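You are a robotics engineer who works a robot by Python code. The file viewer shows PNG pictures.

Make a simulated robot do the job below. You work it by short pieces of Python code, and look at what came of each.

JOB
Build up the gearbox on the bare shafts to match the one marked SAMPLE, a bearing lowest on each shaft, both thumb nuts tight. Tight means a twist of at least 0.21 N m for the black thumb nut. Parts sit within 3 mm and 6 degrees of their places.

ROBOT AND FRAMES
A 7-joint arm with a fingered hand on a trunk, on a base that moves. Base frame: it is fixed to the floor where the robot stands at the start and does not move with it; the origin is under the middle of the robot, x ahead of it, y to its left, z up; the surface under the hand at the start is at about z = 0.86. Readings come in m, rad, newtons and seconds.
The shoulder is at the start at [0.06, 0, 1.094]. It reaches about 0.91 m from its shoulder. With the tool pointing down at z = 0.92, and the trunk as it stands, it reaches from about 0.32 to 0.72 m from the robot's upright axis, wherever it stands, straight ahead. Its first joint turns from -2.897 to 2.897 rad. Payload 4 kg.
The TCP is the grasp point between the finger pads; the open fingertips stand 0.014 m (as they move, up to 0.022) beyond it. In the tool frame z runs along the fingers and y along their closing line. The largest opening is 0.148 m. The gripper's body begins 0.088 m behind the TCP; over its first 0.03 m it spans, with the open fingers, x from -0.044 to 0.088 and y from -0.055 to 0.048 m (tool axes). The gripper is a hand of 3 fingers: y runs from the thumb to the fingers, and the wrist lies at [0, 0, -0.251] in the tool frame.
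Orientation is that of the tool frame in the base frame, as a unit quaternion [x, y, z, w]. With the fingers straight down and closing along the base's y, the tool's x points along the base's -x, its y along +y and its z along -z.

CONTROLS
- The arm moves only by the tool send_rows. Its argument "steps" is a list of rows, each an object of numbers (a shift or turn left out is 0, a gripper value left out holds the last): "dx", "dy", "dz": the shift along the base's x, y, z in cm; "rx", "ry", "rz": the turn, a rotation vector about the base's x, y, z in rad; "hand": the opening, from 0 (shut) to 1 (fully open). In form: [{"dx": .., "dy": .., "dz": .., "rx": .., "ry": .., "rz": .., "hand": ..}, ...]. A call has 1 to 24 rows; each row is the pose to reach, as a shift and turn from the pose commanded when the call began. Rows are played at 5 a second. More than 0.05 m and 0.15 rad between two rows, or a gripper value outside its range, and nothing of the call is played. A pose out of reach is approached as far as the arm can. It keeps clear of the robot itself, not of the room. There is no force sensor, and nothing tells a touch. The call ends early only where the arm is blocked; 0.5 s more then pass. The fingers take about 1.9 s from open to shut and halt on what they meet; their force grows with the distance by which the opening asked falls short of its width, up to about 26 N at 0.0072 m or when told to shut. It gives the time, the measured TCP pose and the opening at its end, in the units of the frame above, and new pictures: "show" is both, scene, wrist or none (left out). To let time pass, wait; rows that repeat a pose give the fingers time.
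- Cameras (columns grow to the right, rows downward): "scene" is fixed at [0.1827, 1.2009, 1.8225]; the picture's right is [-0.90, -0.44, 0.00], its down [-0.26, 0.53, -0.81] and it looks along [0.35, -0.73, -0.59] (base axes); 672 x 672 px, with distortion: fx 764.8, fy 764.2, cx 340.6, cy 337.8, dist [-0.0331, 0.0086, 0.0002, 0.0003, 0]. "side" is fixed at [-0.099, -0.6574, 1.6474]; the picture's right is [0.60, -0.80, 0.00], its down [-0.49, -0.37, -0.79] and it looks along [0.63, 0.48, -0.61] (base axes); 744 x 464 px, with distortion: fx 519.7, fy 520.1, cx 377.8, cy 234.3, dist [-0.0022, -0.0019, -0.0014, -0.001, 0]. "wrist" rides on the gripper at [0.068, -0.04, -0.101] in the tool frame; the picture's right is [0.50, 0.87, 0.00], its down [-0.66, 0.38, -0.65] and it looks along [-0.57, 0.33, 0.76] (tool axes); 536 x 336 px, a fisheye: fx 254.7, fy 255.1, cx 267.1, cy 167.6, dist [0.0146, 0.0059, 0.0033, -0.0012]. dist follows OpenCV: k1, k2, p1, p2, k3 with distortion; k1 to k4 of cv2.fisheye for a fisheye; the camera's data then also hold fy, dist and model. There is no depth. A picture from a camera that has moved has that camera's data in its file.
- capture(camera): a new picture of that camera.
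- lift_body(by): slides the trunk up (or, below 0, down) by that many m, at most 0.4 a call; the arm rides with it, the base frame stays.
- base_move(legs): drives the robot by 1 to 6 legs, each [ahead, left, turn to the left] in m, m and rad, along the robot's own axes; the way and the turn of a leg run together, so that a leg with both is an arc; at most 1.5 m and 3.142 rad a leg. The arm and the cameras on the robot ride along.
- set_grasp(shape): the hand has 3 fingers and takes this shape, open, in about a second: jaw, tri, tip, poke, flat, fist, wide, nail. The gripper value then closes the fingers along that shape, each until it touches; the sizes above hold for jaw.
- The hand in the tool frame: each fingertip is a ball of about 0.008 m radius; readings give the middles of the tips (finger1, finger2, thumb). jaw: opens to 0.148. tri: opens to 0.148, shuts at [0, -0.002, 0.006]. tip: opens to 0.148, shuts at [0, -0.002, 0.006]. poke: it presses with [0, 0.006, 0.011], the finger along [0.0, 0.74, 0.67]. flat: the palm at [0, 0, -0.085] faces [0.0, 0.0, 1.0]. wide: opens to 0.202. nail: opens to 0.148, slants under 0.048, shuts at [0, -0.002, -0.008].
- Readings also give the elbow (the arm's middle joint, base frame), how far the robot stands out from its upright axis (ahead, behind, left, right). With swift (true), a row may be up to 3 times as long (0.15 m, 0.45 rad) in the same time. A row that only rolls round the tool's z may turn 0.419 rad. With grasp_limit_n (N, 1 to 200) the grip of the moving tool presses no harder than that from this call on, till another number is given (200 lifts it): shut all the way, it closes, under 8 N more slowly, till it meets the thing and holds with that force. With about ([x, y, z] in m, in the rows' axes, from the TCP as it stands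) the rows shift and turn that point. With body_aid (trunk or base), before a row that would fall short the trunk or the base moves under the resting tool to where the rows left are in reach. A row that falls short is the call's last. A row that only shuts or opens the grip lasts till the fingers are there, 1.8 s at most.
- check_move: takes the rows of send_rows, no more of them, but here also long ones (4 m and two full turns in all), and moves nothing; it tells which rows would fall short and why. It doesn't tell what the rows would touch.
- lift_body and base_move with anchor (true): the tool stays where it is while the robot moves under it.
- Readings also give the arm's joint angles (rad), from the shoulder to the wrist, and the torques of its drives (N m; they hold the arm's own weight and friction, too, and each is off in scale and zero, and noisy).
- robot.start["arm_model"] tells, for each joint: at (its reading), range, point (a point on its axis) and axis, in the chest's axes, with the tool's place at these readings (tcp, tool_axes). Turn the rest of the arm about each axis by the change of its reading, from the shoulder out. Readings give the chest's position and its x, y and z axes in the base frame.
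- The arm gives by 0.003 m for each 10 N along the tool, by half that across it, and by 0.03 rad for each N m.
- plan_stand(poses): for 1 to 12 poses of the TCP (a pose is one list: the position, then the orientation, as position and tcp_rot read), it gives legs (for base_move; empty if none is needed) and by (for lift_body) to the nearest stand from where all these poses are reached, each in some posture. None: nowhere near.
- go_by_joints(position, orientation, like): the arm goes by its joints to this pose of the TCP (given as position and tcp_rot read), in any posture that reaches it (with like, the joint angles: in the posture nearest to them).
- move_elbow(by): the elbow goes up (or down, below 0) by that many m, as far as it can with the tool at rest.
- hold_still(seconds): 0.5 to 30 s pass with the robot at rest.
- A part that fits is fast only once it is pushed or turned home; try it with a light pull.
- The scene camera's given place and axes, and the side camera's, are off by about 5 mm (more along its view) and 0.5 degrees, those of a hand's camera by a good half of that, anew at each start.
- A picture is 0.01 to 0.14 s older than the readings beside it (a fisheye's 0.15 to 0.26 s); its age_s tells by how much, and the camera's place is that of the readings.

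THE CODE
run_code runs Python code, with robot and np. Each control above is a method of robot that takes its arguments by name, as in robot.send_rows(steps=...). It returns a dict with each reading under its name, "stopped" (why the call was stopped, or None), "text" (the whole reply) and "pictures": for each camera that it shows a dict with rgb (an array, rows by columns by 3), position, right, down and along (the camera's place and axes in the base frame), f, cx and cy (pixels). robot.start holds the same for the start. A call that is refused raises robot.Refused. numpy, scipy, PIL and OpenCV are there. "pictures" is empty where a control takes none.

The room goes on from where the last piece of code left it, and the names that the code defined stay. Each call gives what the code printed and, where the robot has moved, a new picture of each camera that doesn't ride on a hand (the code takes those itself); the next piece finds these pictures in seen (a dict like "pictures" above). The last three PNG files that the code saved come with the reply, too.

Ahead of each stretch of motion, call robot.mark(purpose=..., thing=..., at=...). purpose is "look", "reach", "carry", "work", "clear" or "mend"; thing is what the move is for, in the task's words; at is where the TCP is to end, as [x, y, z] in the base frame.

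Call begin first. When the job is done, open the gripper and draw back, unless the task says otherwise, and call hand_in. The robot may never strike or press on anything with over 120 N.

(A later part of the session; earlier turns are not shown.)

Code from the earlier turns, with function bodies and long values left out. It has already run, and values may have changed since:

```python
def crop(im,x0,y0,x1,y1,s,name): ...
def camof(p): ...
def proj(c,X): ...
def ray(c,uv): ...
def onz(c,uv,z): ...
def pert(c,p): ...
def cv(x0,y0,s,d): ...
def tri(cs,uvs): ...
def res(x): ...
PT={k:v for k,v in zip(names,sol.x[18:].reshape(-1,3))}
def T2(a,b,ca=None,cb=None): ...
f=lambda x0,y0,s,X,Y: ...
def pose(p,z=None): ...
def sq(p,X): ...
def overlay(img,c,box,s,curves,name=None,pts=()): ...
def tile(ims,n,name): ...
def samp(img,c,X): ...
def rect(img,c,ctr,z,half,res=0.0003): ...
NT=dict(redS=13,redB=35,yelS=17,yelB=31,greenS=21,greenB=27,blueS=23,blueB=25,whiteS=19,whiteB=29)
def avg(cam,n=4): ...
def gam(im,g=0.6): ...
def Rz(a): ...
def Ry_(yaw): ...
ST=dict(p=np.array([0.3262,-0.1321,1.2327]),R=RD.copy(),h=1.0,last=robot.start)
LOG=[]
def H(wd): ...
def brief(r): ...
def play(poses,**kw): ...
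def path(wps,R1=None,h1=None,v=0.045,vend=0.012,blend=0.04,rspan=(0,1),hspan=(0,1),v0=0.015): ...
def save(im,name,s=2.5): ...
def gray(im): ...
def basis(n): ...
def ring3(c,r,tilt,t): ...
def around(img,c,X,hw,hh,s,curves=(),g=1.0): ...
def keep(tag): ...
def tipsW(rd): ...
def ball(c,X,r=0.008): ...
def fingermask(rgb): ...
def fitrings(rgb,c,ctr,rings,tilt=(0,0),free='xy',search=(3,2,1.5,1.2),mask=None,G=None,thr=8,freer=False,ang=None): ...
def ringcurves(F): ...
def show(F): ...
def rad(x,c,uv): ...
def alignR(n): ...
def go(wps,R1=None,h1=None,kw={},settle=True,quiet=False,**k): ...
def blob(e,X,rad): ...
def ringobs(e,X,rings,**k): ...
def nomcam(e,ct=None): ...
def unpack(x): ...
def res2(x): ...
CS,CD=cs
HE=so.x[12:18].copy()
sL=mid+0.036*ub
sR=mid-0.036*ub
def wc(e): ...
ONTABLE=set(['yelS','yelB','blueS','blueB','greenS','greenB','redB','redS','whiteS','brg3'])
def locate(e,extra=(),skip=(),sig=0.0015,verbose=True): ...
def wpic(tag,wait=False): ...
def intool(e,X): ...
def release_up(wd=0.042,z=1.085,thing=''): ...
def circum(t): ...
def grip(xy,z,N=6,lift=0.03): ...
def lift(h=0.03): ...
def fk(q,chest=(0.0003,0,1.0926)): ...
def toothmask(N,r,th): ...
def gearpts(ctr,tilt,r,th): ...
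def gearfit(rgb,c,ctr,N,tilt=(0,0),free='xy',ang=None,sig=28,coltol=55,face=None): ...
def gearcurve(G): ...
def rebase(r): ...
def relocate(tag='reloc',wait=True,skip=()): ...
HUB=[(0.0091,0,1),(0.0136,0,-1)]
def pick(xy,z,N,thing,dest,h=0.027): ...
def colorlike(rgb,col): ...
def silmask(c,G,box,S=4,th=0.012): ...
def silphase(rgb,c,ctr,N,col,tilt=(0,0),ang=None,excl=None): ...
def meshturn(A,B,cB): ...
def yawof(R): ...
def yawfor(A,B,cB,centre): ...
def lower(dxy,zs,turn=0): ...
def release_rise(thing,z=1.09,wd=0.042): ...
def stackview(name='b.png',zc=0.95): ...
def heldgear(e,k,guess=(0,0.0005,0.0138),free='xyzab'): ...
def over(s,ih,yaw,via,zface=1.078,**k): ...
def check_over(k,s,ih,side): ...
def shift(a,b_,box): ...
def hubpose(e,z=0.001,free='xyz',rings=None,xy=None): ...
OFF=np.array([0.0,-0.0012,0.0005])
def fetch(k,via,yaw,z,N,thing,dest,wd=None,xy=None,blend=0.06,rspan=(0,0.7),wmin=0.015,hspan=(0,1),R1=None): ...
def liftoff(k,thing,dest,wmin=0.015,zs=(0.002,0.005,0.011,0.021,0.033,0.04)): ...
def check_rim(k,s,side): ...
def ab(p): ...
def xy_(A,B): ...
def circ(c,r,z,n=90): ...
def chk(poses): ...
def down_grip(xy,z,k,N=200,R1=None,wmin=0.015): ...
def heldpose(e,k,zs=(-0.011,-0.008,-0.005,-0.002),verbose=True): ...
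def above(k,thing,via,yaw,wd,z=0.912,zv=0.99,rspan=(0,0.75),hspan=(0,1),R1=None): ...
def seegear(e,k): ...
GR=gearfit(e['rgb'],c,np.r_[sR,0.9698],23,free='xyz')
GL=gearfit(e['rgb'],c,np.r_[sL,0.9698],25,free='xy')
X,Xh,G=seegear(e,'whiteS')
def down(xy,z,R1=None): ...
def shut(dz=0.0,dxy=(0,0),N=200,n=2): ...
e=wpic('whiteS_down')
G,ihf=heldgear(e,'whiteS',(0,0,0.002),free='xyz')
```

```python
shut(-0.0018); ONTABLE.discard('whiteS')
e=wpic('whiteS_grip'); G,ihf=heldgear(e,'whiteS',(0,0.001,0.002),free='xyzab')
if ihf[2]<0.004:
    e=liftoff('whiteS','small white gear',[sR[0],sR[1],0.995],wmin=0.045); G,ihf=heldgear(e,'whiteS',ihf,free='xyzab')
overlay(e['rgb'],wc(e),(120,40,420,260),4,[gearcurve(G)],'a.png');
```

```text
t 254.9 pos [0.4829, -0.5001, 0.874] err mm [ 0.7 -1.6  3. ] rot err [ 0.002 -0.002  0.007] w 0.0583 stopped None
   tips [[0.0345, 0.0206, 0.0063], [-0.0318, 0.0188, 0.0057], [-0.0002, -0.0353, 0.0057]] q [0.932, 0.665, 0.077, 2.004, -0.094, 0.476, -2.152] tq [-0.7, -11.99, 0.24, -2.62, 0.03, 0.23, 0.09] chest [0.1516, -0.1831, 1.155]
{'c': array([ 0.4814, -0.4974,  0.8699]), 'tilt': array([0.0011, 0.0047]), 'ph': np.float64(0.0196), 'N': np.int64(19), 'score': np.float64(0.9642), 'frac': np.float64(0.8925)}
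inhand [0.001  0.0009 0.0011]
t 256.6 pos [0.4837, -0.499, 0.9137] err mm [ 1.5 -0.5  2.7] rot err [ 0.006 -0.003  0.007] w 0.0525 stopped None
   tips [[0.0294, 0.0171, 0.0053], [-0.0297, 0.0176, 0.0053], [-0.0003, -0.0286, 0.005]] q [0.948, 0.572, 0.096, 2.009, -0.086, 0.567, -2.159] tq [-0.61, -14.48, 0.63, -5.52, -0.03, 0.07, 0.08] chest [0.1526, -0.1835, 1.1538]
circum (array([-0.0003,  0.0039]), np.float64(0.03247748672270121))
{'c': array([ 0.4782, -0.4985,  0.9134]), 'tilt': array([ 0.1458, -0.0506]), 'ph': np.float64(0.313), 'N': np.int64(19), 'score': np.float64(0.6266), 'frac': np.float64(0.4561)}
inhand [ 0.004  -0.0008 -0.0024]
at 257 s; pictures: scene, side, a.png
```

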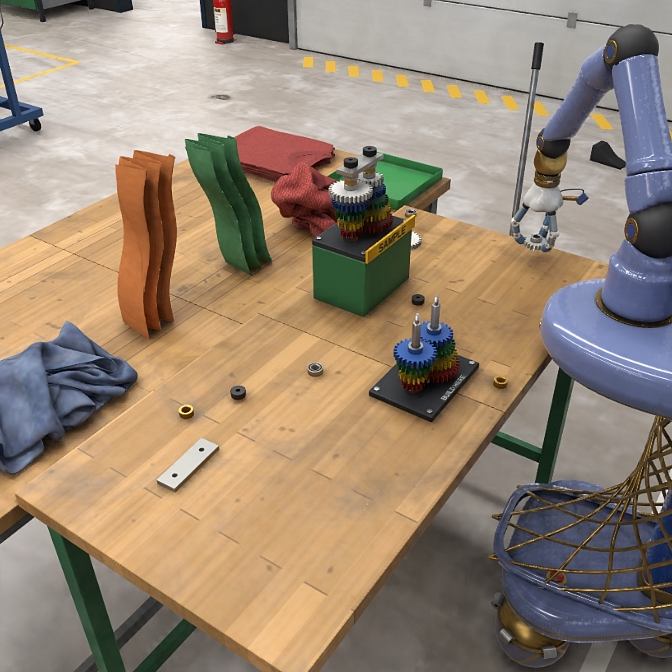

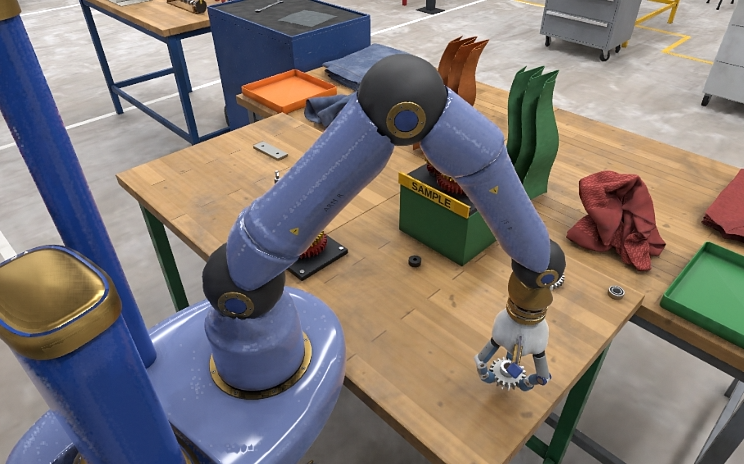

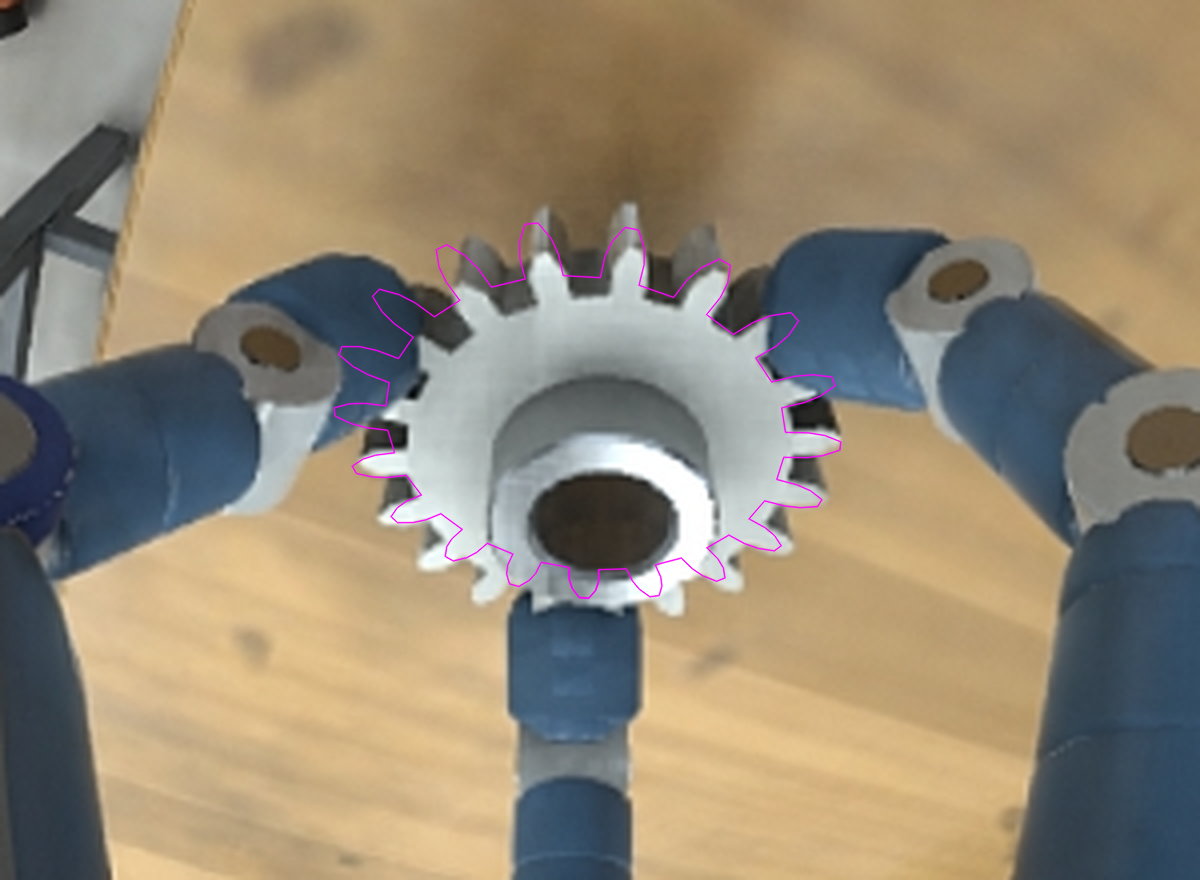

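```python
def heldpose2(e,k,zs=(0.001,0.004),free='xyzab',verbose=True):
    c=wc(e); o=e['cp']+(c['t']-pert(nomcam(e),HE)['t']); xy=circum(e['rd']['fingertips'])[0]; best=None
    for z0 in zs:
        for dd in ((0,0),(0.0015,0),(-0.0015,0),(0,0.0015),(0,-0.0015)):
            G=gearfit(e['rgb'],c,o+e['cR']@np.r_[xy+np.array(dd),z0],NT[k],free='xy')
            if best is None or G['score']*G['frac']**0.3>best['score']*best['frac']**0.3: best=G
    G=gearfit(e['rgb'],c,best['c'],NT[k],free=free); G=gearfit(e['rgb'],c,G['c'],NT[k],tilt=G['tilt'],free=free)
    n_=basis(np.array([*G['tilt'],1.]))[2]
    F=fitrings(e['rgb'],c,G['c']+0.012*n_,HUB,tilt=G['tilt'],free='xy',search=(2,1.5,1.2)); ihf=intool(e,G['c'])
    if verbose: print('hub',(intool(e,F['c'])*1000).round(1),round(F['med'],2),F['n'],'face',(ihf*1000).round(1),G['tilt'].round(3),'ph',round(G['ph'],4),'sc',round(G['score'],2),round(G['frac'],2))
    return F,G,ihf
e=wpic('whiteS_lift2'); F,G,ihf=heldpose2(e,'whiteS')
overlay(e['rgb'],wc(e),(170,70,370,220),6,[gearcurve(G)]+ringcurves(F),'a.png');
```

```text
hub [ -0.3   4.5 -11.3] 0.26 210 face [-0.2  4.2  0.6] [0.007 0.023] ph 0.0366 sc 0.86 0.84
at 257 s; pictures: a.png
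```

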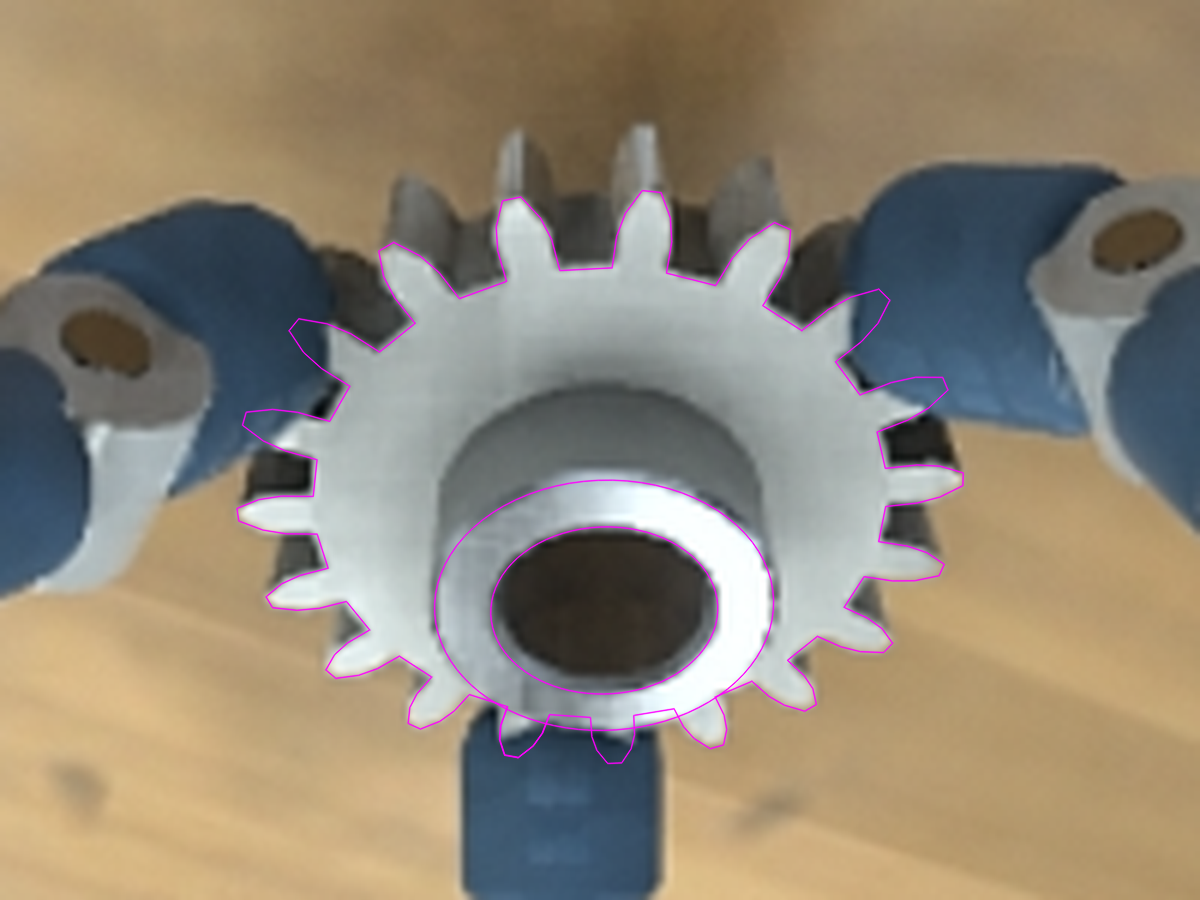

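```python
rimpose=heldpose2
p=ST['p']; OFF[:]=[0.0005,-0.0006,0.0005]
over(sR,ihf,-12,[[p[0]+0.005,p[1]+0.03,0.985],[0.535,-0.09,1.092]],zface=1.075,v=0.04,v0=0.011,vend=0.011)
e,c,G,ihf,d=check_rim('whiteS',sR,'R')
```

```text
t 260.9 pos [0.5467, 0.0512, 1.0756] err mm [-0.4 -0.8  0.5] rot err [ 0.006 -0.003  0.007] w 0.0351 stopped None
   tips [[0.0069, 0.003, 0.0067], [-0.0063, 0.0039, 0.0065], [-0.0001, -0.0469, 0.0063]] q [-0.044, 0.298, 0.663, 1.901, -0.211, 1.009, -0.567] tq [-0.59, -10.05, 1.25, -5.87, -0.09, -0.03, 0.07] chest [0.1525, -0.1831, 1.1539]
0.0246 [[0.0069, 0.003, 0.0067], [-0.0063, 0.0039, 0.0065], [-0.0001, -0.0365, 0.0056]]
loc dpos mm [0.  0.  0.6] drot [ 0.0028 -0.0028  0.0042] {'sFR': 0.1, 'sFL': 9.7, 'sNL': 0.1, 'brg3': 0.1}
hub [  4.9 -12.6 -20.7] 0.22 27 face [  1.5 -16.5  -9.7] [-0.197  0.368] ph 0.0374 sc 0.71 0.01
offset mm [ -6.3 -18.6]
at 262 s; pictures: scene, side, a.png
```

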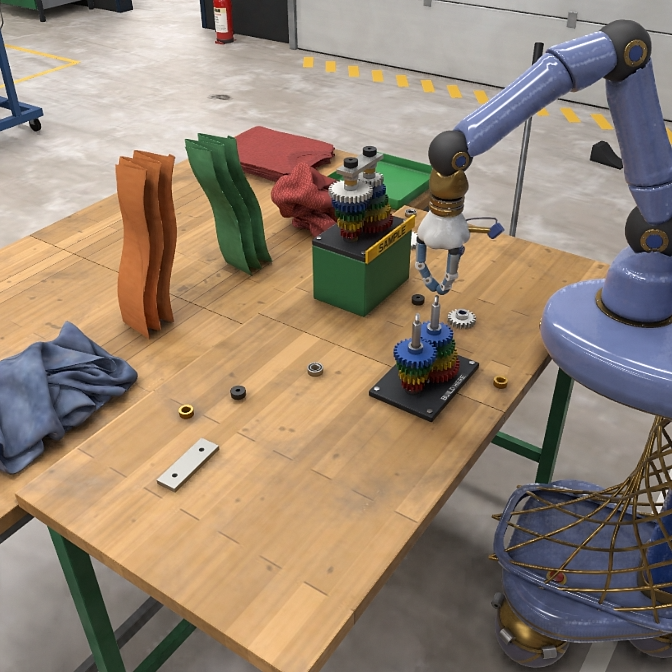

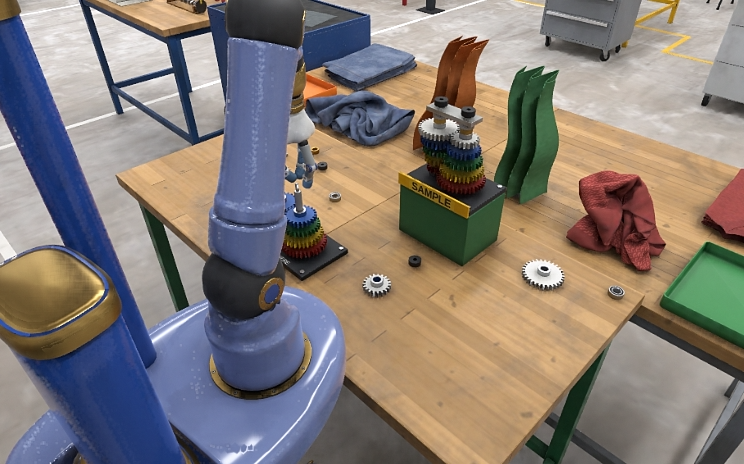

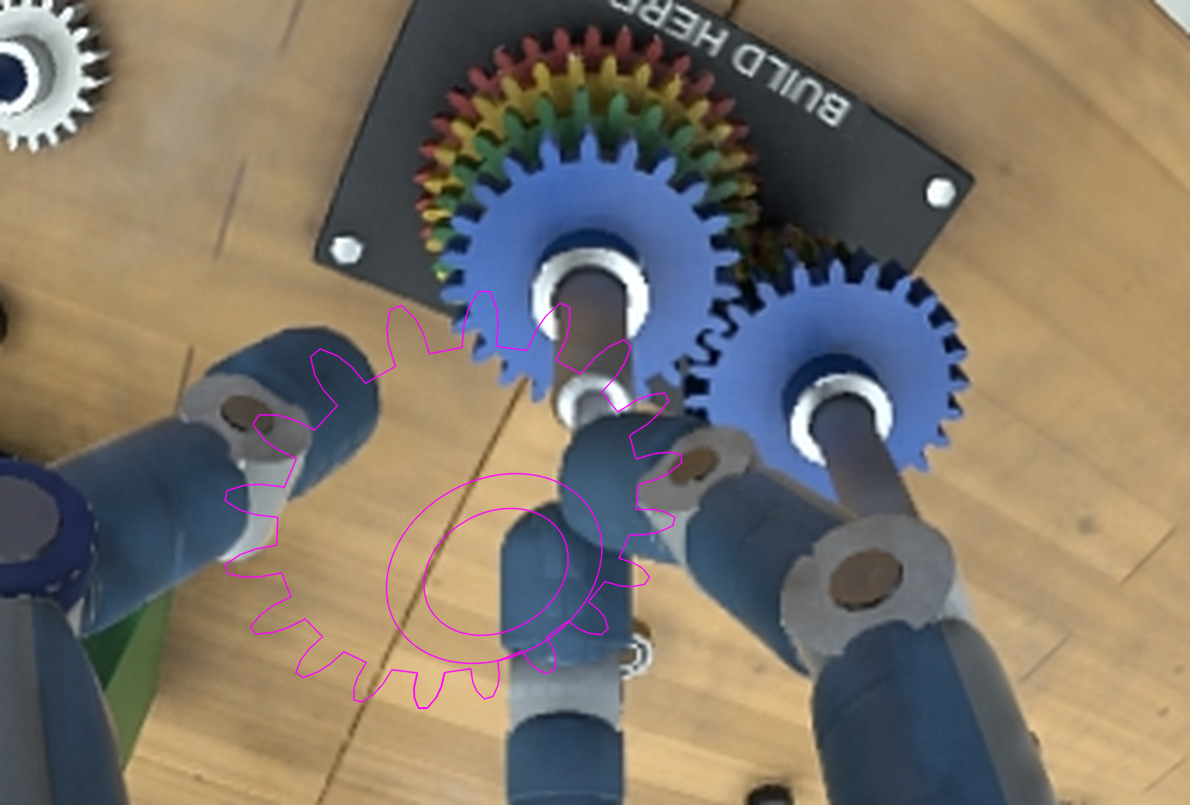

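```python
for x in LOG:
    t=x['rd']; print(f"{x['tag']:16s} t={t['t']:6.1f} z={x['cp'][2]:.4f} w={t['gripper_width']:.4f}", [[round(v*1000,1) for v in f_] for f_ in t['fingertips']])
S=seen['scene']['rgb']; D=seen['side']['rgb']
X=np.ravel(onz(CS,np.array([461.,317.]),0.879)); print(X)
for img,cc in ((S,CS),(D,CD)):
    G_=gearfit(img,cc,np.r_[X[:2],0.8735],19,free='xy'); print(G_['c'].round(4),round(G_['ph'],3),round(G_['score'],2))
tile([around(S,CS,X,40,30,8),around(D,CD,X,40,30,8)],2,'b.png')
```

```text
=0.0227 [[15.7, 10.0, 5.7], [-17.2, 10.0, 6.0], [-0.4, -17.9, 6.1]]
redS_overL       t=  73.4 z=1.0901 w=0.0226 [[15.7, 10.0, 5.7], [-17.2, 10.0, 6.0], [0.2, -17.7, 4.4]]
redS_low         t=  76.4 z=0.9730 w=0.0229 [[15.7, 10.0, 5.7], [-17.2, 10.0, 6.0], [-0.2, -17.5, 5.4]]
after_redS       t=  79.1 z=1.0900 w=0.0419 [[25.0, 14.4, 6.5], [-24.9, 13.7, 6.0], [0.0, -29.4, 5.8]]
yelB_lift        t=  84.2 z=0.9207 w=0.0221 [[15.9, 8.8, 6.5], [-14.9, 9.8, 4.6], [1.1, -17.1, 5.0]]
yelB_over        t=  87.8 z=1.0913 w=0.0004 [[6.5, 4.3, 6.1], [-4.9, 4.5, 6.1], [-0.3, -4.6, 5.6]]
yelB_hover       t=  91.1 z=0.9000 w=0.1139 [[57.0, 32.8, 5.9], [-56.2, 32.8, 5.8], [-0.3, -65.5, 5.9]]
yelB_rim         t=  93.9 z=0.8736 w=0.0896 [[44.2, 26.8, 6.5], [-44.8, 26.6, 6.2], [0.1, -55.0, 6.2]]
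yelB_lift        t=  95.8 z=0.9036 w=0.0894 [[43.3, 25.7, 6.6], [-44.3, 25.6, 6.0], [0.1, -55.0, 6.2]]
yelB_over        t=  99.7 z=1.0797 w=0.0894 [[44.2, 24.2, 5.7], [-44.0, 24.0, 5.7], [0.0, -56.7, 5.9]]
yelB_low         t= 102.3 z=0.9730 w=0.0878 [[44.3, 19.9, 5.7], [-44.0, 24.0, 5.7], [-0.1, -55.6, 5.6]]
after_yelB       t= 105.0 z=1.0900 w=0.1073 [[53.6, 31.5, 6.2], [-52.9, 30.6, 6.1], [0.6, -62.6, 5.4]]
yelS_lift        t= 110.7 z=0.9088 w=0.0305 [[19.3, 11.6, 5.2], [-19.5, 11.2, 5.9], [0.6, -22.1, 5.1]]
yelS_grip        t= 115.3 z=0.8848 w=0.0359 [[24.8, 13.8, 6.7], [-24.4, 14.0, 7.6], [0.1, -26.8, 5.9]]
yelS_grip        t= 116.8 z=0.8865 w=0.0356 [[25.7, 14.0, 7.2], [-24.4, 14.0, 7.6], [0.1, -26.8, 5.9]]
yelS_open        t= 117.9 z=0.8871 w=0.0424 [[24.7, 14.5, 6.1], [-24.1, 15.0, 6.2], [-0.7, -29.1, 6.7]]
yelS_grip        t= 119.8 z=0.8871 w=0.0303 [[13.0, 7.8, 5.6], [-18.3, 9.8, 3.6], [0.0, -21.9, 3.8]]
yelS_open        t= 121.5 z=0.8890 w=0.0423 [[24.6, 14.7, 5.8], [-25.1, 14.0, 4.8], [-0.5, -27.3, 6.5]]
yelS_touch       t= 122.8 z=0.8890 w=0.0242 [[16.8, 10.2, 6.5], [-17.0, 10.1, 5.5], [0.4, -18.8, 5.6]]
yelS_grip        t= 124.1 z=0.8857 w=0.0240 [[15.7, 10.5, 5.9], [-16.4, 10.5, 4.7], [-0.2, -17.4, 5.5]]
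yelS_lift        t= 126.0 z=0.9157 w=0.0236 [[16.0, 8.3, 4.7], [-15.9, 8.7, 4.8], [-0.2, -17.4, 5.5]]
yelS_over        t= 130.1 z=1.0921 w=0.0001 [[6.3, 3.0, 5.5], [-5.0, 3.2, 6.0], [-0.2, -6.6, 5.3]]
yelS_hover       t= 133.1 z=0.9070 w=0.0305 [[20.0, 11.1, 6.5], [-21.0, 12.0, 5.9], [0.5, -23.1, 5.6]]
yelS_pressed     t= 134.6 z=0.8815 w=0.0327 [[19.8, 10.7, 5.7], [-21.0, 12.0, 5.9], [-0.2, -22.5, 4.7]]
yelS_grip        t= 135.8 z=0.8815 w=0.0274 [[17.0, 9.7, 5.1], [-16.1, 9.9, 4.9], [-0.2, -19.4, 5.0]]
yelS_lift        t= 137.7 z=0.9055 w=0.0261 [[15.4, 8.9, 5.4], [-15.8, 8.6, 5.3], [0.6, -19.7, 4.5]]
yelS_lift2       t= 138.2 z=0.9055 w=0.0260 [[15.4, 8.9, 5.4], [-15.8, 8.6, 5.3], [0.6, -19.7, 4.5]]
yelS_wait        t= 138.7 z=0.9055 w=0.0260 [[15.4, 8.9, 5.4], [-15.8, 8.6, 5.3], [0.6, -19.7, 4.5]]
yelS_wait        t= 139.2 z=0.9055 w=0.0260 [[16.6, 9.2, 5.3], [-15.8, 8.6, 5.3], [0.6, -19.7, 4.5]]
yelS_over        t= 142.5 z=1.0882 w=0.0001 [[6.4, 4.0, 5.9], [-5.5, 4.1, 7.1], [0.1, -5.3, 6.4]]
yelS_down        t= 145.1 z=0.8732 w=0.0684 [[35.8, 20.8, 6.2], [-35.9, 21.7, 6.2], [0.1, -42.1, 5.0]]
yelS_rim         t= 146.7 z=0.8732 w=0.0501 [[26.8, 16.3, 4.5], [-25.7, 16.0, 4.7], [-0.2, -29.9, 5.9]]
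yelS_rim         t= 147.2 z=0.8732 w=0.0501 [[26.8, 16.3, 4.5], [-25.7, 16.0, 4.7], [-0.2, -29.9, 5.9]]
yelS_rim         t= 147.7 z=0.8732 w=0.0501 [[26.8, 16.3, 4.5], [-25.7, 16.0, 4.7], [-0.2, -29.9, 5.9]]
yelS_lift        t= 149.6 z=0.9332 w=0.0489 [[28.5, 16.7, 4.4], [-24.6, 13.3, 4.4], [0.1, -28.2, 3.9]]
yelS_mid         t= 151.0 z=1.0082 w=0.0485 [[29.7, 16.1, 5.4], [-23.8, 13.7, 3.9], [-0.9, -28.8, 3.9]]
yelS_over        t= 153.8 z=1.0740 w=0.0473 [[29.3, 16.4, 6.5], [-24.6, 14.9, 3.3], [-0.6, -28.6, 5.0]]
yelS_low         t= 156.8 z=0.9730 w=0.0465 [[28.5, 16.8, 5.5], [-24.5, 13.9, 5.3], [-0.6, -26.8, 5.0]]
after_yelS       t= 160.2 z=1.0900 w=0.0692 [[37.2, 20.9, 4.6], [-35.9, 20.6, 5.0], [0.0, -41.5, 4.8]]
greenS_grip      t= 165.6 z=0.8743 w=0.0587 [[31.2, 17.9, 4.4], [-32.9, 17.5, 5.2], [0.0, -35.9, 5.3]]
greenS_lift      t= 167.8 z=0.9143 w=0.0587 [[32.6, 17.4, 4.6], [-30.7, 19.1, 5.4], [0.0, -35.9, 5.3]]
greenS_over      t= 172.0 z=1.0753 w=0.0581 [[30.6, 19.1, 5.1], [-30.7, 19.1, 5.4], [0.1, -35.1, 4.6]]
greenS_low       t= 174.3 z=0.9730 w=0.0580 [[30.6, 19.1, 5.1], [-30.6, 19.4, 4.7], [0.1, -35.1, 4.6]]
after_greenS     t= 177.3 z=1.0900 w=0.0811 [[42.3, 25.0, 5.3], [-41.9, 25.2, 5.3], [0.3, -49.3, 5.7]]
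left_stand       t= 182.0 z=1.1500 w=0.0811 [[42.3, 25.0, 5.3], [-41.9, 25.2, 5.3], [0.3, -49.3, 5.7]]
greenB_above     t= 185.1 z=0.9150 w=0.0961 [[49.8, 28.9, 6.3], [-49.8, 29.0, 5.8], [0.2, -56.7, 4.7]]
greenB_grip      t= 188.4 z=0.8745 w=0.0749 [[38.5, 22.5, 6.5], [-38.8, 22.1, 4.8], [-1.0, -43.8, 5.3]]
greenB_lift      t= 190.1 z=0.9145 w=0.0754 [[38.5, 22.5, 6.5], [-40.1, 22.7, 5.7], [-1.0, -43.8, 5.3]]
greenB_over      t= 194.9 z=1.0763 w=0.0750 [[38.5, 22.3, 6.1], [-39.0, 21.6, 4.4], [-1.0, -43.8, 5.3]]
greenB_low       t= 197.9 z=0.9730 w=0.0743 [[38.5, 22.3, 6.1], [-39.0, 21.6, 4.4], [-1.0, -43.8, 5.3]]
greenB_done      t= 201.1 z=1.0900 w=0.0921 [[47.3, 26.6, 5.6], [-47.0, 25.9, 5.8], [0.3, -53.4, 6.1]]
blueB_grip       t= 206.7 z=0.8746 w=0.0648 [[36.8, 19.7, 5.4], [-36.3, 19.2, 6.0], [-0.1, -34.3, 3.7]]
blueB_lift       t= 208.4 z=0.9146 w=0.0638 [[37.1, 18.1, 6.0], [-34.5, 18.6, 6.1], [-0.1, -34.3, 3.7]]
blueB_lift2      t= 208.4 z=0.9146 w=0.0638 [[37.1, 18.1, 6.0], [-34.5, 18.6, 6.1], [-0.1, -34.3, 3.7]]
blueB_creep      t= 209.4 z=0.9146 w=0.0638 [[37.1, 18.1, 6.0], [-34.5, 18.6, 6.1], [-0.1, -34.3, 3.7]]
blueB_down       t= 212.0 z=0.8762 w=0.0861 [[44.4, 25.6, 6.5], [-45.7, 26.0, 6.5], [0.7, -51.6, 5.8]]
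blueB_down2      t= 212.0 z=0.8762 w=0.0861 [[44.4, 25.6, 6.5], [-45.7, 26.0, 6.5], [0.7, -51.6, 5.8]]
blueB_grip2      t= 214.0 z=0.8731 w=0.0694 [[37.7, 20.4, 5.4], [-37.9, 20.2, 5.2], [0.8, -40.2, 4.6]]
blueB_lift       t= 215.6 z=0.9131 w=0.0689 [[38.0, 20.6, 6.1], [-37.8, 22.1, 6.1], [-0.2, -38.7, 5.0]]
blueB_over       t= 219.8 z=1.0756 w=0.0677 [[37.6, 21.8, 5.1], [-37.8, 22.1, 6.1], [-0.6, -38.2, 4.5]]
blueB_low        t= 222.2 z=0.9715 w=0.0674 [[36.9, 23.2, 5.1], [-37.7, 23.5, 4.7], [-0.6, -38.2, 4.5]]
blueB_done       t= 226.1 z=1.0900 w=0.0975 [[49.3, 28.2, 5.7], [-49.6, 28.1, 6.2], [-0.5, -56.8, 5.1]]
right_stand      t= 230.8 z=1.0900 w=0.0975 [[49.3, 28.2, 5.7], [-49.6, 28.1, 6.2], [-0.5, -56.8, 5.1]]
blueS_above      t= 234.1 z=0.9120 w=0.0861 [[43.8, 25.7, 6.1], [-45.0, 26.2, 6.0], [0.4, -51.5, 5.0]]
blueS_grip       t= 237.1 z=0.8737 w=0.0642 [[35.5, 22.1, 4.5], [-33.5, 17.4, 5.0], [-0.4, -37.8, 5.0]]
blueS_lift       t= 238.7 z=0.9137 w=0.0640 [[38.6, 21.5, 6.3], [-32.1, 19.1, 5.0], [0.6, -36.6, 5.0]]
blueS_over       t= 242.1 z=1.0755 w=0.0635 [[37.0, 22.2, 6.1], [-32.1, 19.1, 5.0], [0.6, -36.6, 5.0]]
blueS_low        t= 244.2 z=0.9860 w=0.0628 [[37.5, 22.0, 5.9], [-30.8, 20.4, 4.6], [0.8, -36.0, 6.2]]
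blueS_in         t= 245.3 z=0.9710 w=0.0628 [[37.5, 22.0, 5.9], [-30.8, 20.4, 4.6], [0.8, -36.0, 6.2]]
blueS_done       t= 248.8 z=1.0900 w=0.0897 [[45.7, 26.3, 6.2], [-46.2, 26.1, 6.4], [-0.6, -51.8, 5.8]]
whiteS_above     t= 252.5 z=0.9120 w=0.0756 [[39.3, 23.3, 4.9], [-39.2, 22.7, 5.9], [-0.3, -46.0, 6.0]]
whiteS_above2    t= 252.5 z=0.9120 w=0.0756 [[39.3, 23.3, 4.9], [-39.2, 22.7, 5.9], [-0.3, -46.0, 6.0]]
whiteS_down      t= 253.6 z=0.8728 w=0.0756 [[39.3, 23.3, 4.9], [-39.2, 22.7, 5.9], [-0.3, -46.0, 6.0]]
whiteS_grip      t= 254.9 z=0.8710 w=0.0583 [[34.5, 20.6, 6.3], [-31.8, 18.8, 5.7], [-0.2, -35.3, 5.7]]
whiteS_lift      t= 256.6 z=0.9110 w=0.0525 [[29.4, 17.1, 5.3], [-29.7, 17.6, 5.3], [-0.3, -28.6, 5.0]]
whiteS_lift2     t= 256.6 z=0.9110 w=0.0525 [[29.4, 17.1, 5.3], [-29.7, 17.6, 5.3], [-0.3, -28.6, 5.0]]
whiteS_over      t= 261.4 z=1.0751 w=0.0246 [[6.9, 3.0, 6.7], [-6.3, 3.9, 6.5], [-0.1, -36.5, 5.6]]
[ 0.5525 -0.1442  0.879 ]
[ 0.5541 -0.1454  0.8735] 0.051 0.34
[ 0.5518 -0.1422  0.8735] 0.252 0.21
at 262 s; pictures: b.png
```

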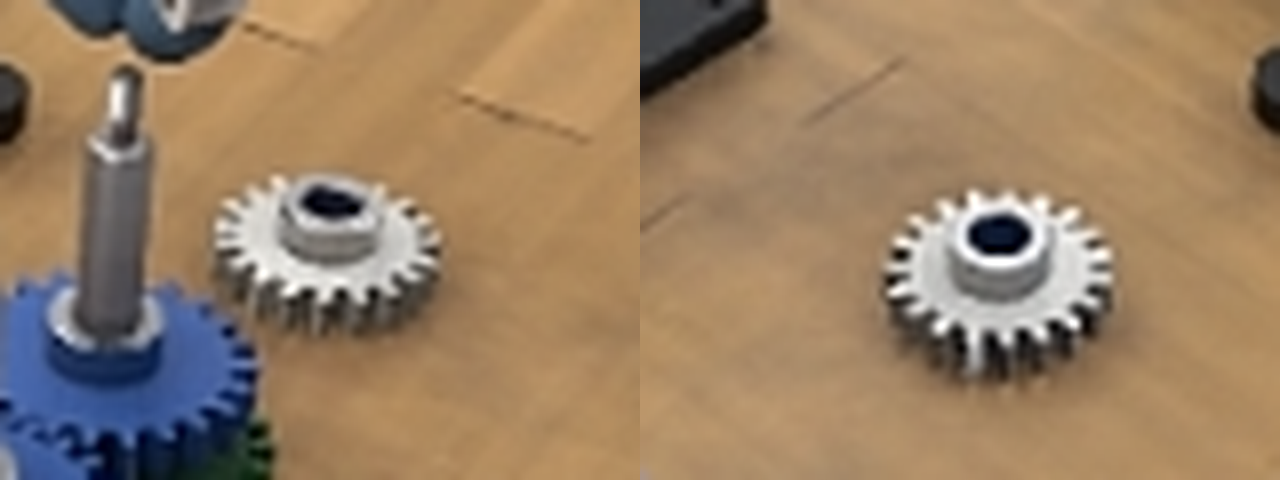

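```python
e0=[x for x in LOG if x['tag']=='whiteS_over'][-1]
e=wpic('whiteS_lost'); c=locate(e,skip=('sFL','stR','shR','stL','shL'))
GR2=gearfit(e['rgb'],c,np.r_[sR,0.9695],23,free='xyz'); show(GR2); GL2=gearfit(e['rgb'],c,np.r_[sL,0.9695],25,free='xyz'); show(GL2); print(GR['ph'],GL['ph'])
best=None
for dx in (-0.004,0,0.004):
  for dy in (-0.004,0,0.004):
    G_=gearfit(e['rgb'],c,np.array([0.553+dx,-0.144+dy,0.8735]),19,free='xy')
    if best is None or G_['score']>best['score']: best=G_
show(best); Gw=best
tile([around(e0['rgb'],wc(e0),best['c'],45,35,7),around(e['rgb'],c,best['c'],45,35,7,[gearcurve(best)])],2,'b.png')
overlay(e['rgb'],c,(0,0,536,336),2.5,[gearcurve(GR2),gearcurve(GL2)],'a.png');
```

```text
loc dpos mm [-0.   0.1  0.6] drot [ 0.0025 -0.0028  0.004 ] {'sFR': 0.1, 'sNL': 0.1, 'brg3': 0.2}
{'c': array([0.5494, 0.0562, 0.9692]), 'tilt': array([0., 0.]), 'ph': np.float64(0.1905), 'N': np.int64(23), 'score': np.float64(0.9106), 'frac': np.float64(0.8587)}
{'c': array([0.5592, 0.1289, 0.9688]), 'tilt': array([0., 0.]), 'ph': np.float64(0.0548), 'N': np.int64(25), 'score': np.float64(0.8886), 'frac': np.float64(0.65)}
0.19088137341427913 0.0547956860160896
{'c': array([ 0.5548, -0.1478,  0.8735]), 'tilt': array([0., 0.]), 'ph': np.float64(0.2478), 'N': np.int64(19), 'score': np.float64(0.6065), 'frac': np.float64(0.0855)}
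at 262 s; pictures: b.png, a.png
```

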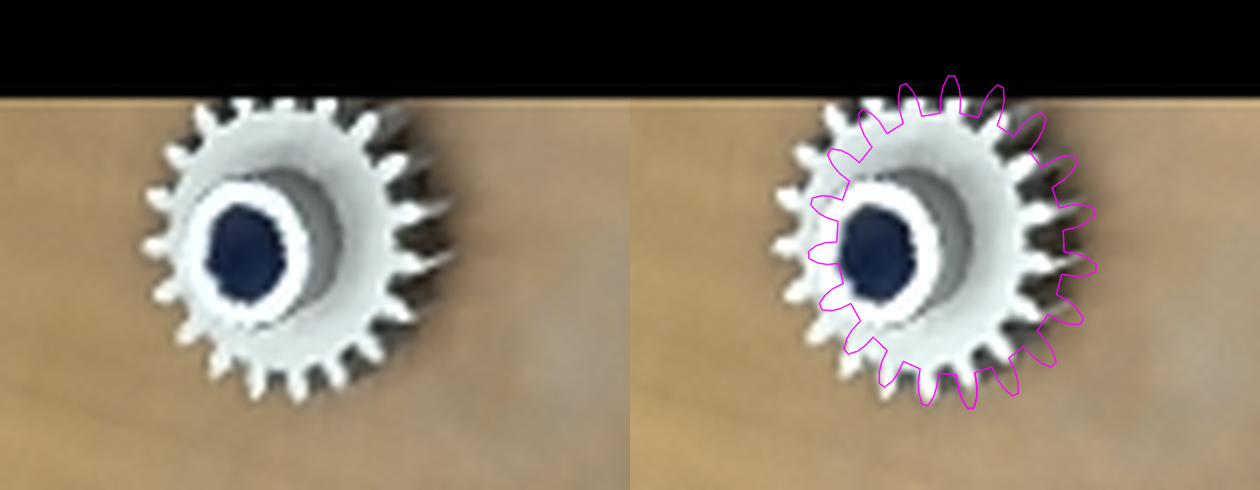

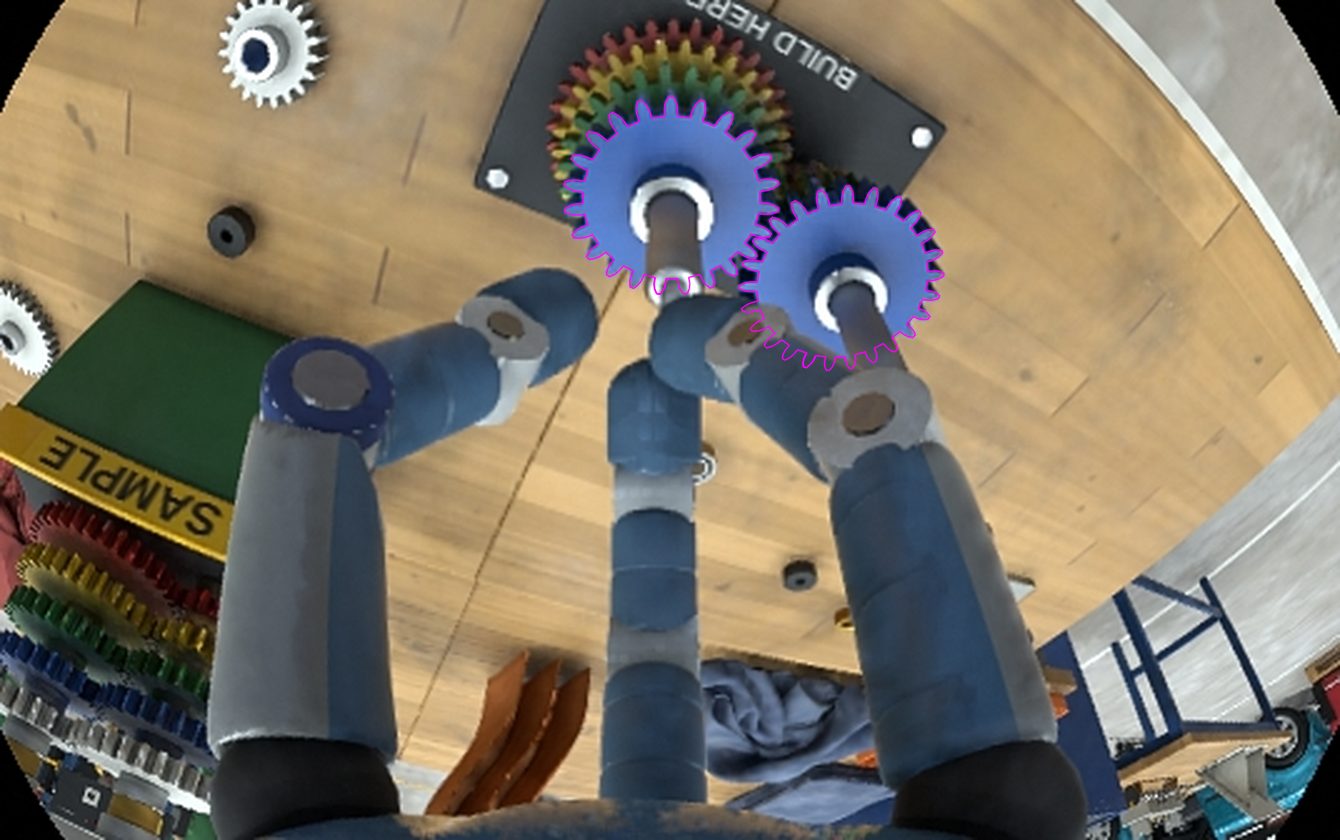

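```python
best=None
for dx in (-0.004,0,0.004):
  for dy in (-0.004,0,0.004):
    G_=gearfit(e['rgb'],c,np.array([0.552+dx,-0.157+dy,0.8735]),19,free='xy')
    if best is None or G_['score']*G_['frac']**.3>best['score']*best['frac']**.3: best=G_
show(best)
for img,cc in ((S,CS),(D,CD)):
    G_=gearfit(img,cc,best['c'],19,free='xy'); print(G_['c'].round(4),round(G_['ph'],3),round(G_['score'],2))
PT['whiteS']=np.r_[best['c'][:2],0.8852]
assert best['score']>0.75
OFF[:]=[0.0006,0.0003,0.0006]
xy=PT['whiteS'][:2]-OFF[:2]
robot.mark(purpose='mend',thing='small white gear',at=[float(xy[0]),float(xy[1]),0.874])
go([[0.547,0.03,1.085],[0.549,-0.06,1.075],[xy[0],xy[1],0.99],[xy[0],xy[1],0.912]],Ry_(-12),H(0.075),blend=0.06,v0=0.02,vend=0.012,settle=True)
e=wpic('whiteS_above3'); X,Xh,G=seegear(e,'whiteS')
```

```text
{'c': array([ 0.5548, -0.1562,  0.8735]), 'tilt': array([0., 0.]), 'ph': np.float64(0.2212), 'N': np.int64(19), 'score': np.float64(0.9204), 'frac': np.float64(0.7697)}
[ 0.5553 -0.1558  0.8735] 0.227 0.75
[ 0.5556 -0.1553  0.8735] 0.226 0.83
t 264.9 pos [0.5553, -0.1566, 0.9147] err mm [ 1.1 -0.1  2.7] rot err [ 0.006 -0.003  0.007] w 0.0738 stopped None
   tips [[0.0395, 0.0227, 0.0062], [-0.0389, 0.0225, 0.0058], [-0.0003, -0.0457, 0.007]] q [0.243, 0.463, 0.354, 2.278, -0.346, 0.449, -0.976] tq [-0.51, -11.9, 0.92, -3.73, -0.15, -0.06, 0.09] chest [0.1526, -0.1833, 1.1539]
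hub [ 0.5558 -0.1548  0.8807] 0.21 205 face [ 0.555  -0.1554  0.8703] ph 0.217 sc 0.96
at 265 s; pictures: scene, side, a.png
```

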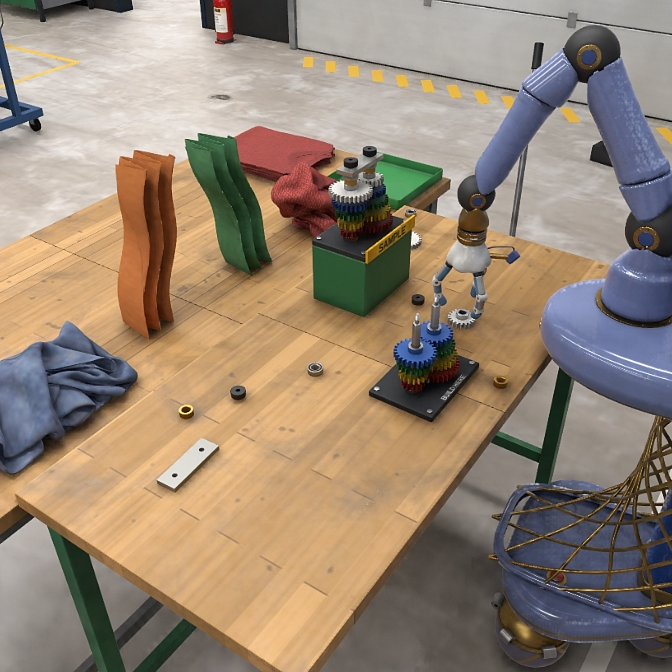

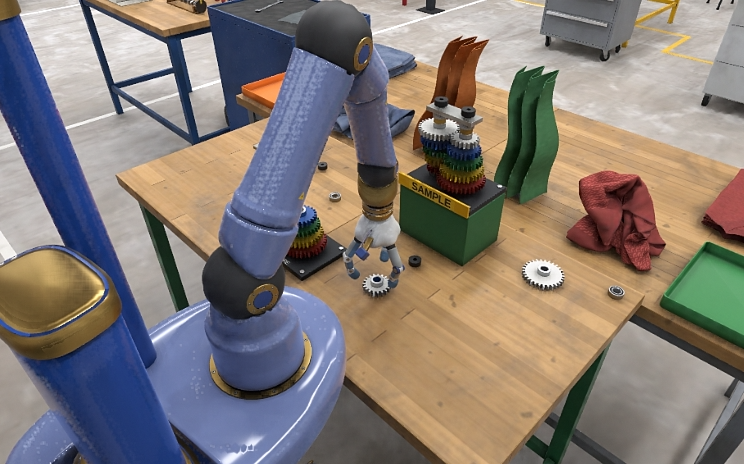

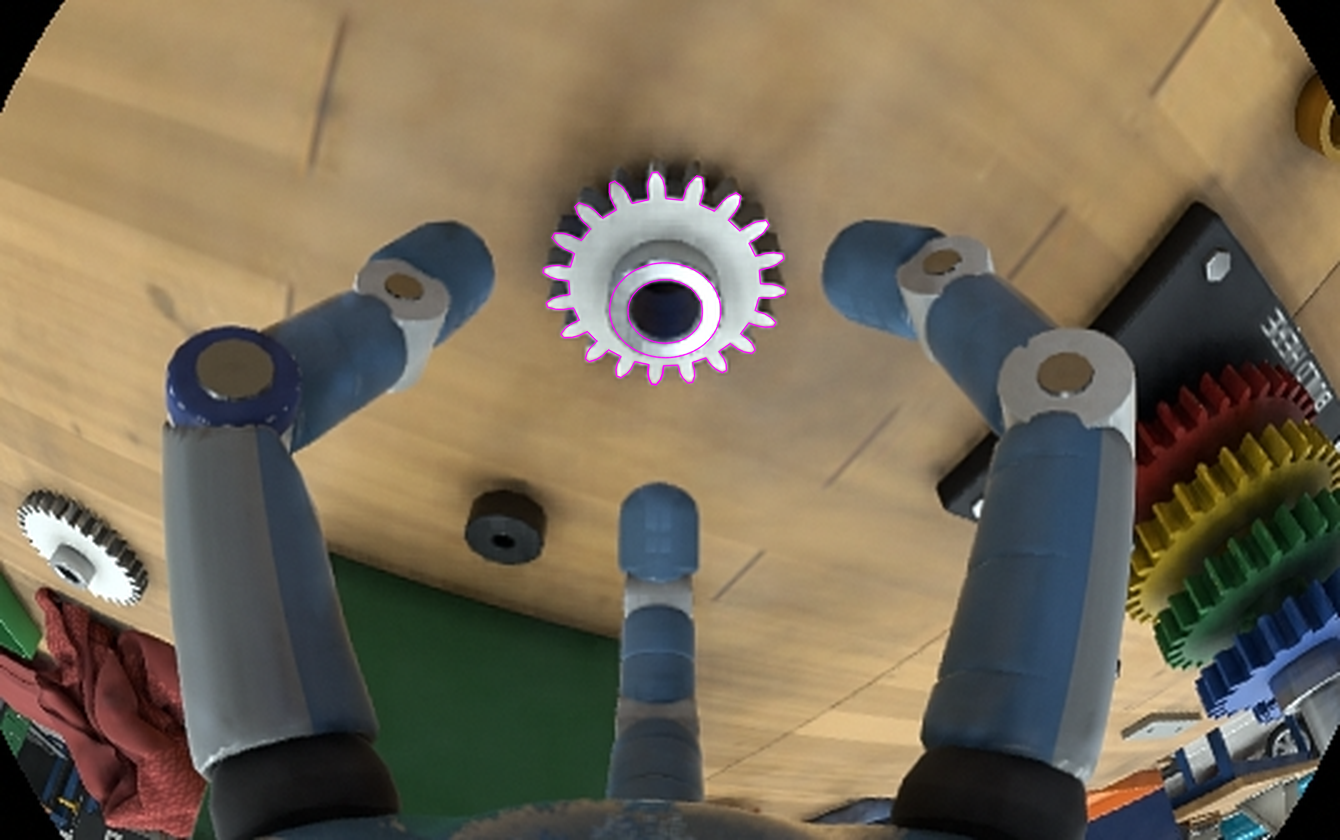

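```python
ps=path([[X[0],X[1],0.90],[X[0],X[1],0.8730]],Ry_(-8.3),None,blend=0.01,v0=0.012,vend=0.007,rspan=(0,0.5)); l=ps[-1]
r=play(ps+[(l[0],l[1],None),(l[0],l[1],0.0)]+[(l[0],l[1],None)]*4,grasp_limit_n=19); brief(r)
e=wpic('whiteS_grip2'); F,G,ihf=heldpose2(e,'whiteS')
if ihf[2]<0.004:
    e=liftoff('whiteS','small white gear',[sR[0],sR[1],0.995],wmin=0.045); F,G,ihf=heldpose2(e,'whiteS')
overlay(e['rgb'],wc(e),(170,70,370,220),6,[gearcurve(G)]+ringcurves(F),'a.png');
```

```text
t 267.3 pos [0.556, -0.156, 0.8751] err mm [ 1.  -0.6  2.1] rot err [0.006 0.004 0.009] w 0.0543 stopped None
   tips [[0.032, 0.018, 0.0058], [-0.0284, 0.015, 0.0047], [0.0004, -0.0331, 0.0049]] q [0.182, 0.576, 0.286, 2.264, -0.435, 0.354, -0.96] tq [0.2, -11.9, 1.44, -3.77, 0.02, -0.26, 0.02] chest [0.1526, -0.1832, 1.1538]
hub [  1.    0.5 -10.8] 0.32 185 face [0.8 0.4 1.2] [-0.013  0.005] ph 0.1412 sc 0.93 0.86
t 269.0 pos [0.5556, -0.1565, 0.9163] err mm [ 0.6 -1.1  3.3] rot err [0.008 0.001 0.007] w 0.0543 stopped None
   tips [[0.0331, 0.0188, 0.0063], [-0.0283, 0.0174, 0.0045], [0.0002, -0.032, 0.0047]] q [0.286, 0.469, 0.405, 2.269, -0.391, 0.466, -1.0] tq [-0.24, -11.39, 1.47, -4.8, 0.01, 0.06, 0.01] chest [0.1527, -0.1832, 1.1541]
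circum (array([0.0028, 0.0024]), np.float64(0.0344919399202457))
hub [  2.    1.4 -10.9] 0.28 198 face [1.7 1.2 1.1] [-0.018  0.012] ph 0.1652 sc 0.92 0.87
at 269 s; pictures: scene, side, a.png
```

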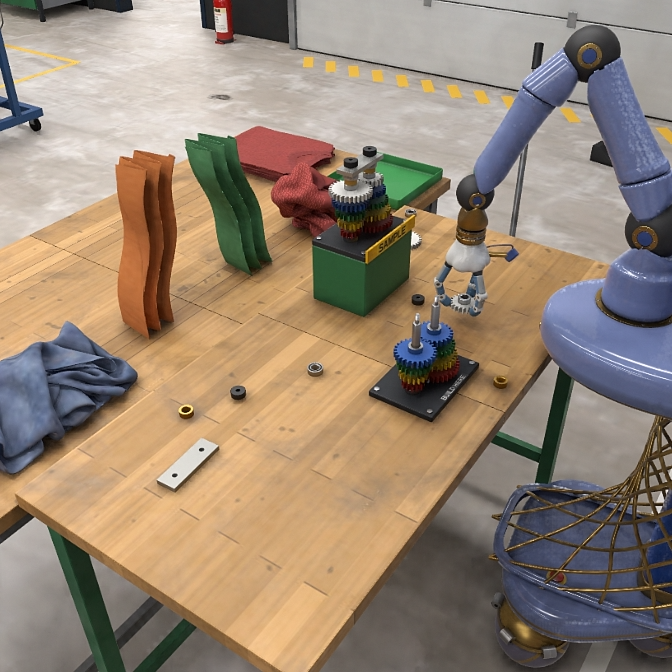

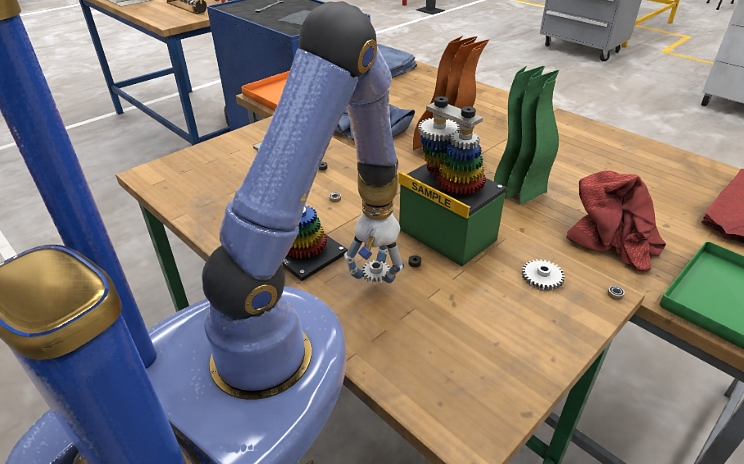

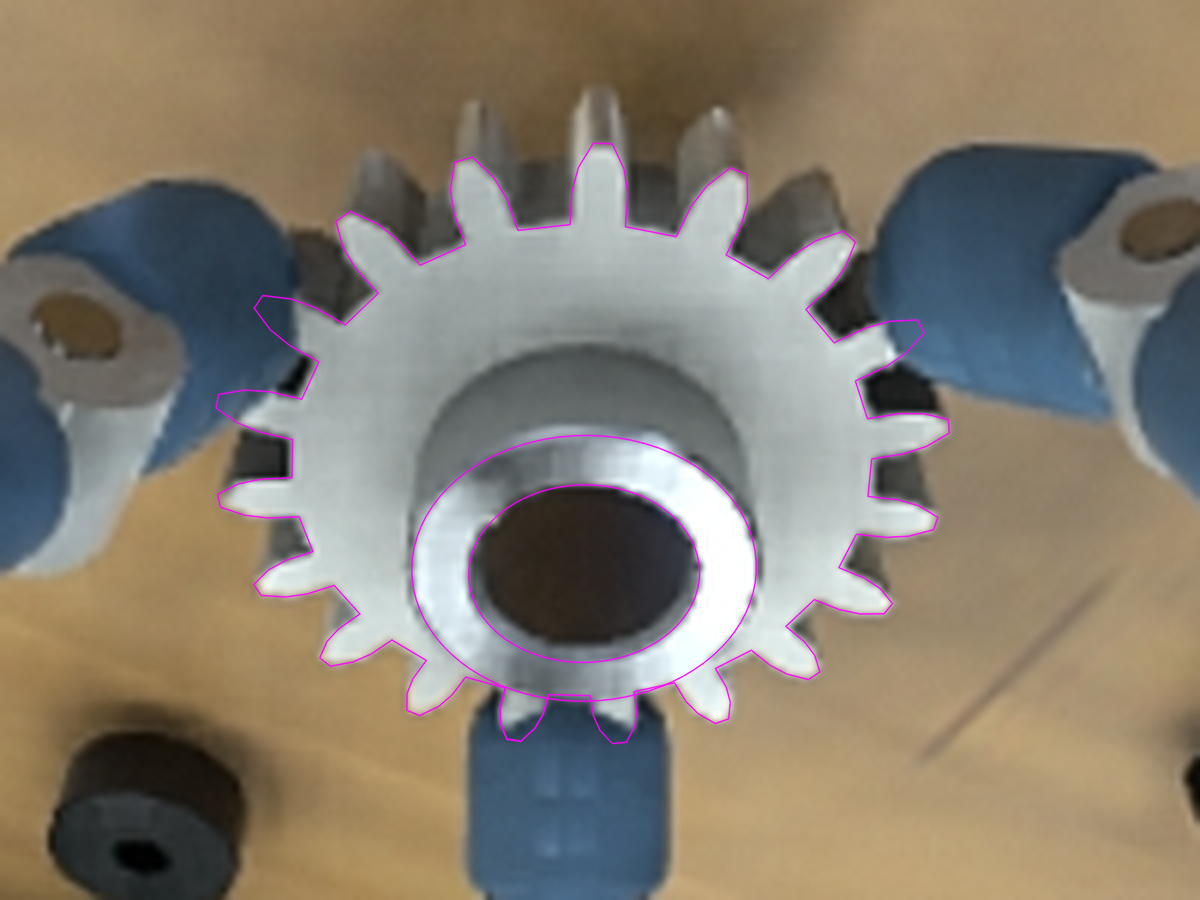

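```python
p=ST['p']; OFF[:]=[0.0002,-0.0002,0.0008]
over(sR,ihf,-8.3,[[p[0],p[1]+0.012,1.00],[0.553,-0.055,1.09]],zface=1.073,v=0.035,v0=0.010,vend=0.011)
assert ST['last']['gripper_width']>0.045
e,c,G,ihf,d=check_rim('whiteS',sR,'R')
```

```text
t 271.8 pos [0.5506, 0.055, 1.074] err mm [0.6 0.8 0.7] rot err [0.006 0.004 0.009] w 0.0535 stopped None
   tips [[0.0329, 0.0194, 0.0066], [-0.0283, 0.0174, 0.0045], [0.0002, -0.032, 0.0047]] q [-0.021, 0.319, 0.698, 1.888, -0.232, 1.014, -0.614] tq [0.14, -11.45, 2.25, -6.49, 0.03, -0.04, 0.04] chest [0.1527, -0.1831, 1.1541]
0.054 [[0.0329, 0.0194, 0.0066], [-0.0282, 0.0176, 0.0049], [0.0002, -0.032, 0.0047]]
loc dpos mm [-0.3 -1.5  0.6] drot [0.0079 0.0006 0.0043] {'sFR': 0.1, 'sFL': 5.7, 'sNL': 0.1, 'shL': 0.2, 'stL': 0.2}
hub [  1.6   2.3 -10.7] 0.22 205 face [1.5 2.1 1.3] [-0.013  0.007] ph 0.1685 sc 0.88 0.97
offset mm [-0.3  0.7]
at 272 s; pictures: scene, side, a.png
```

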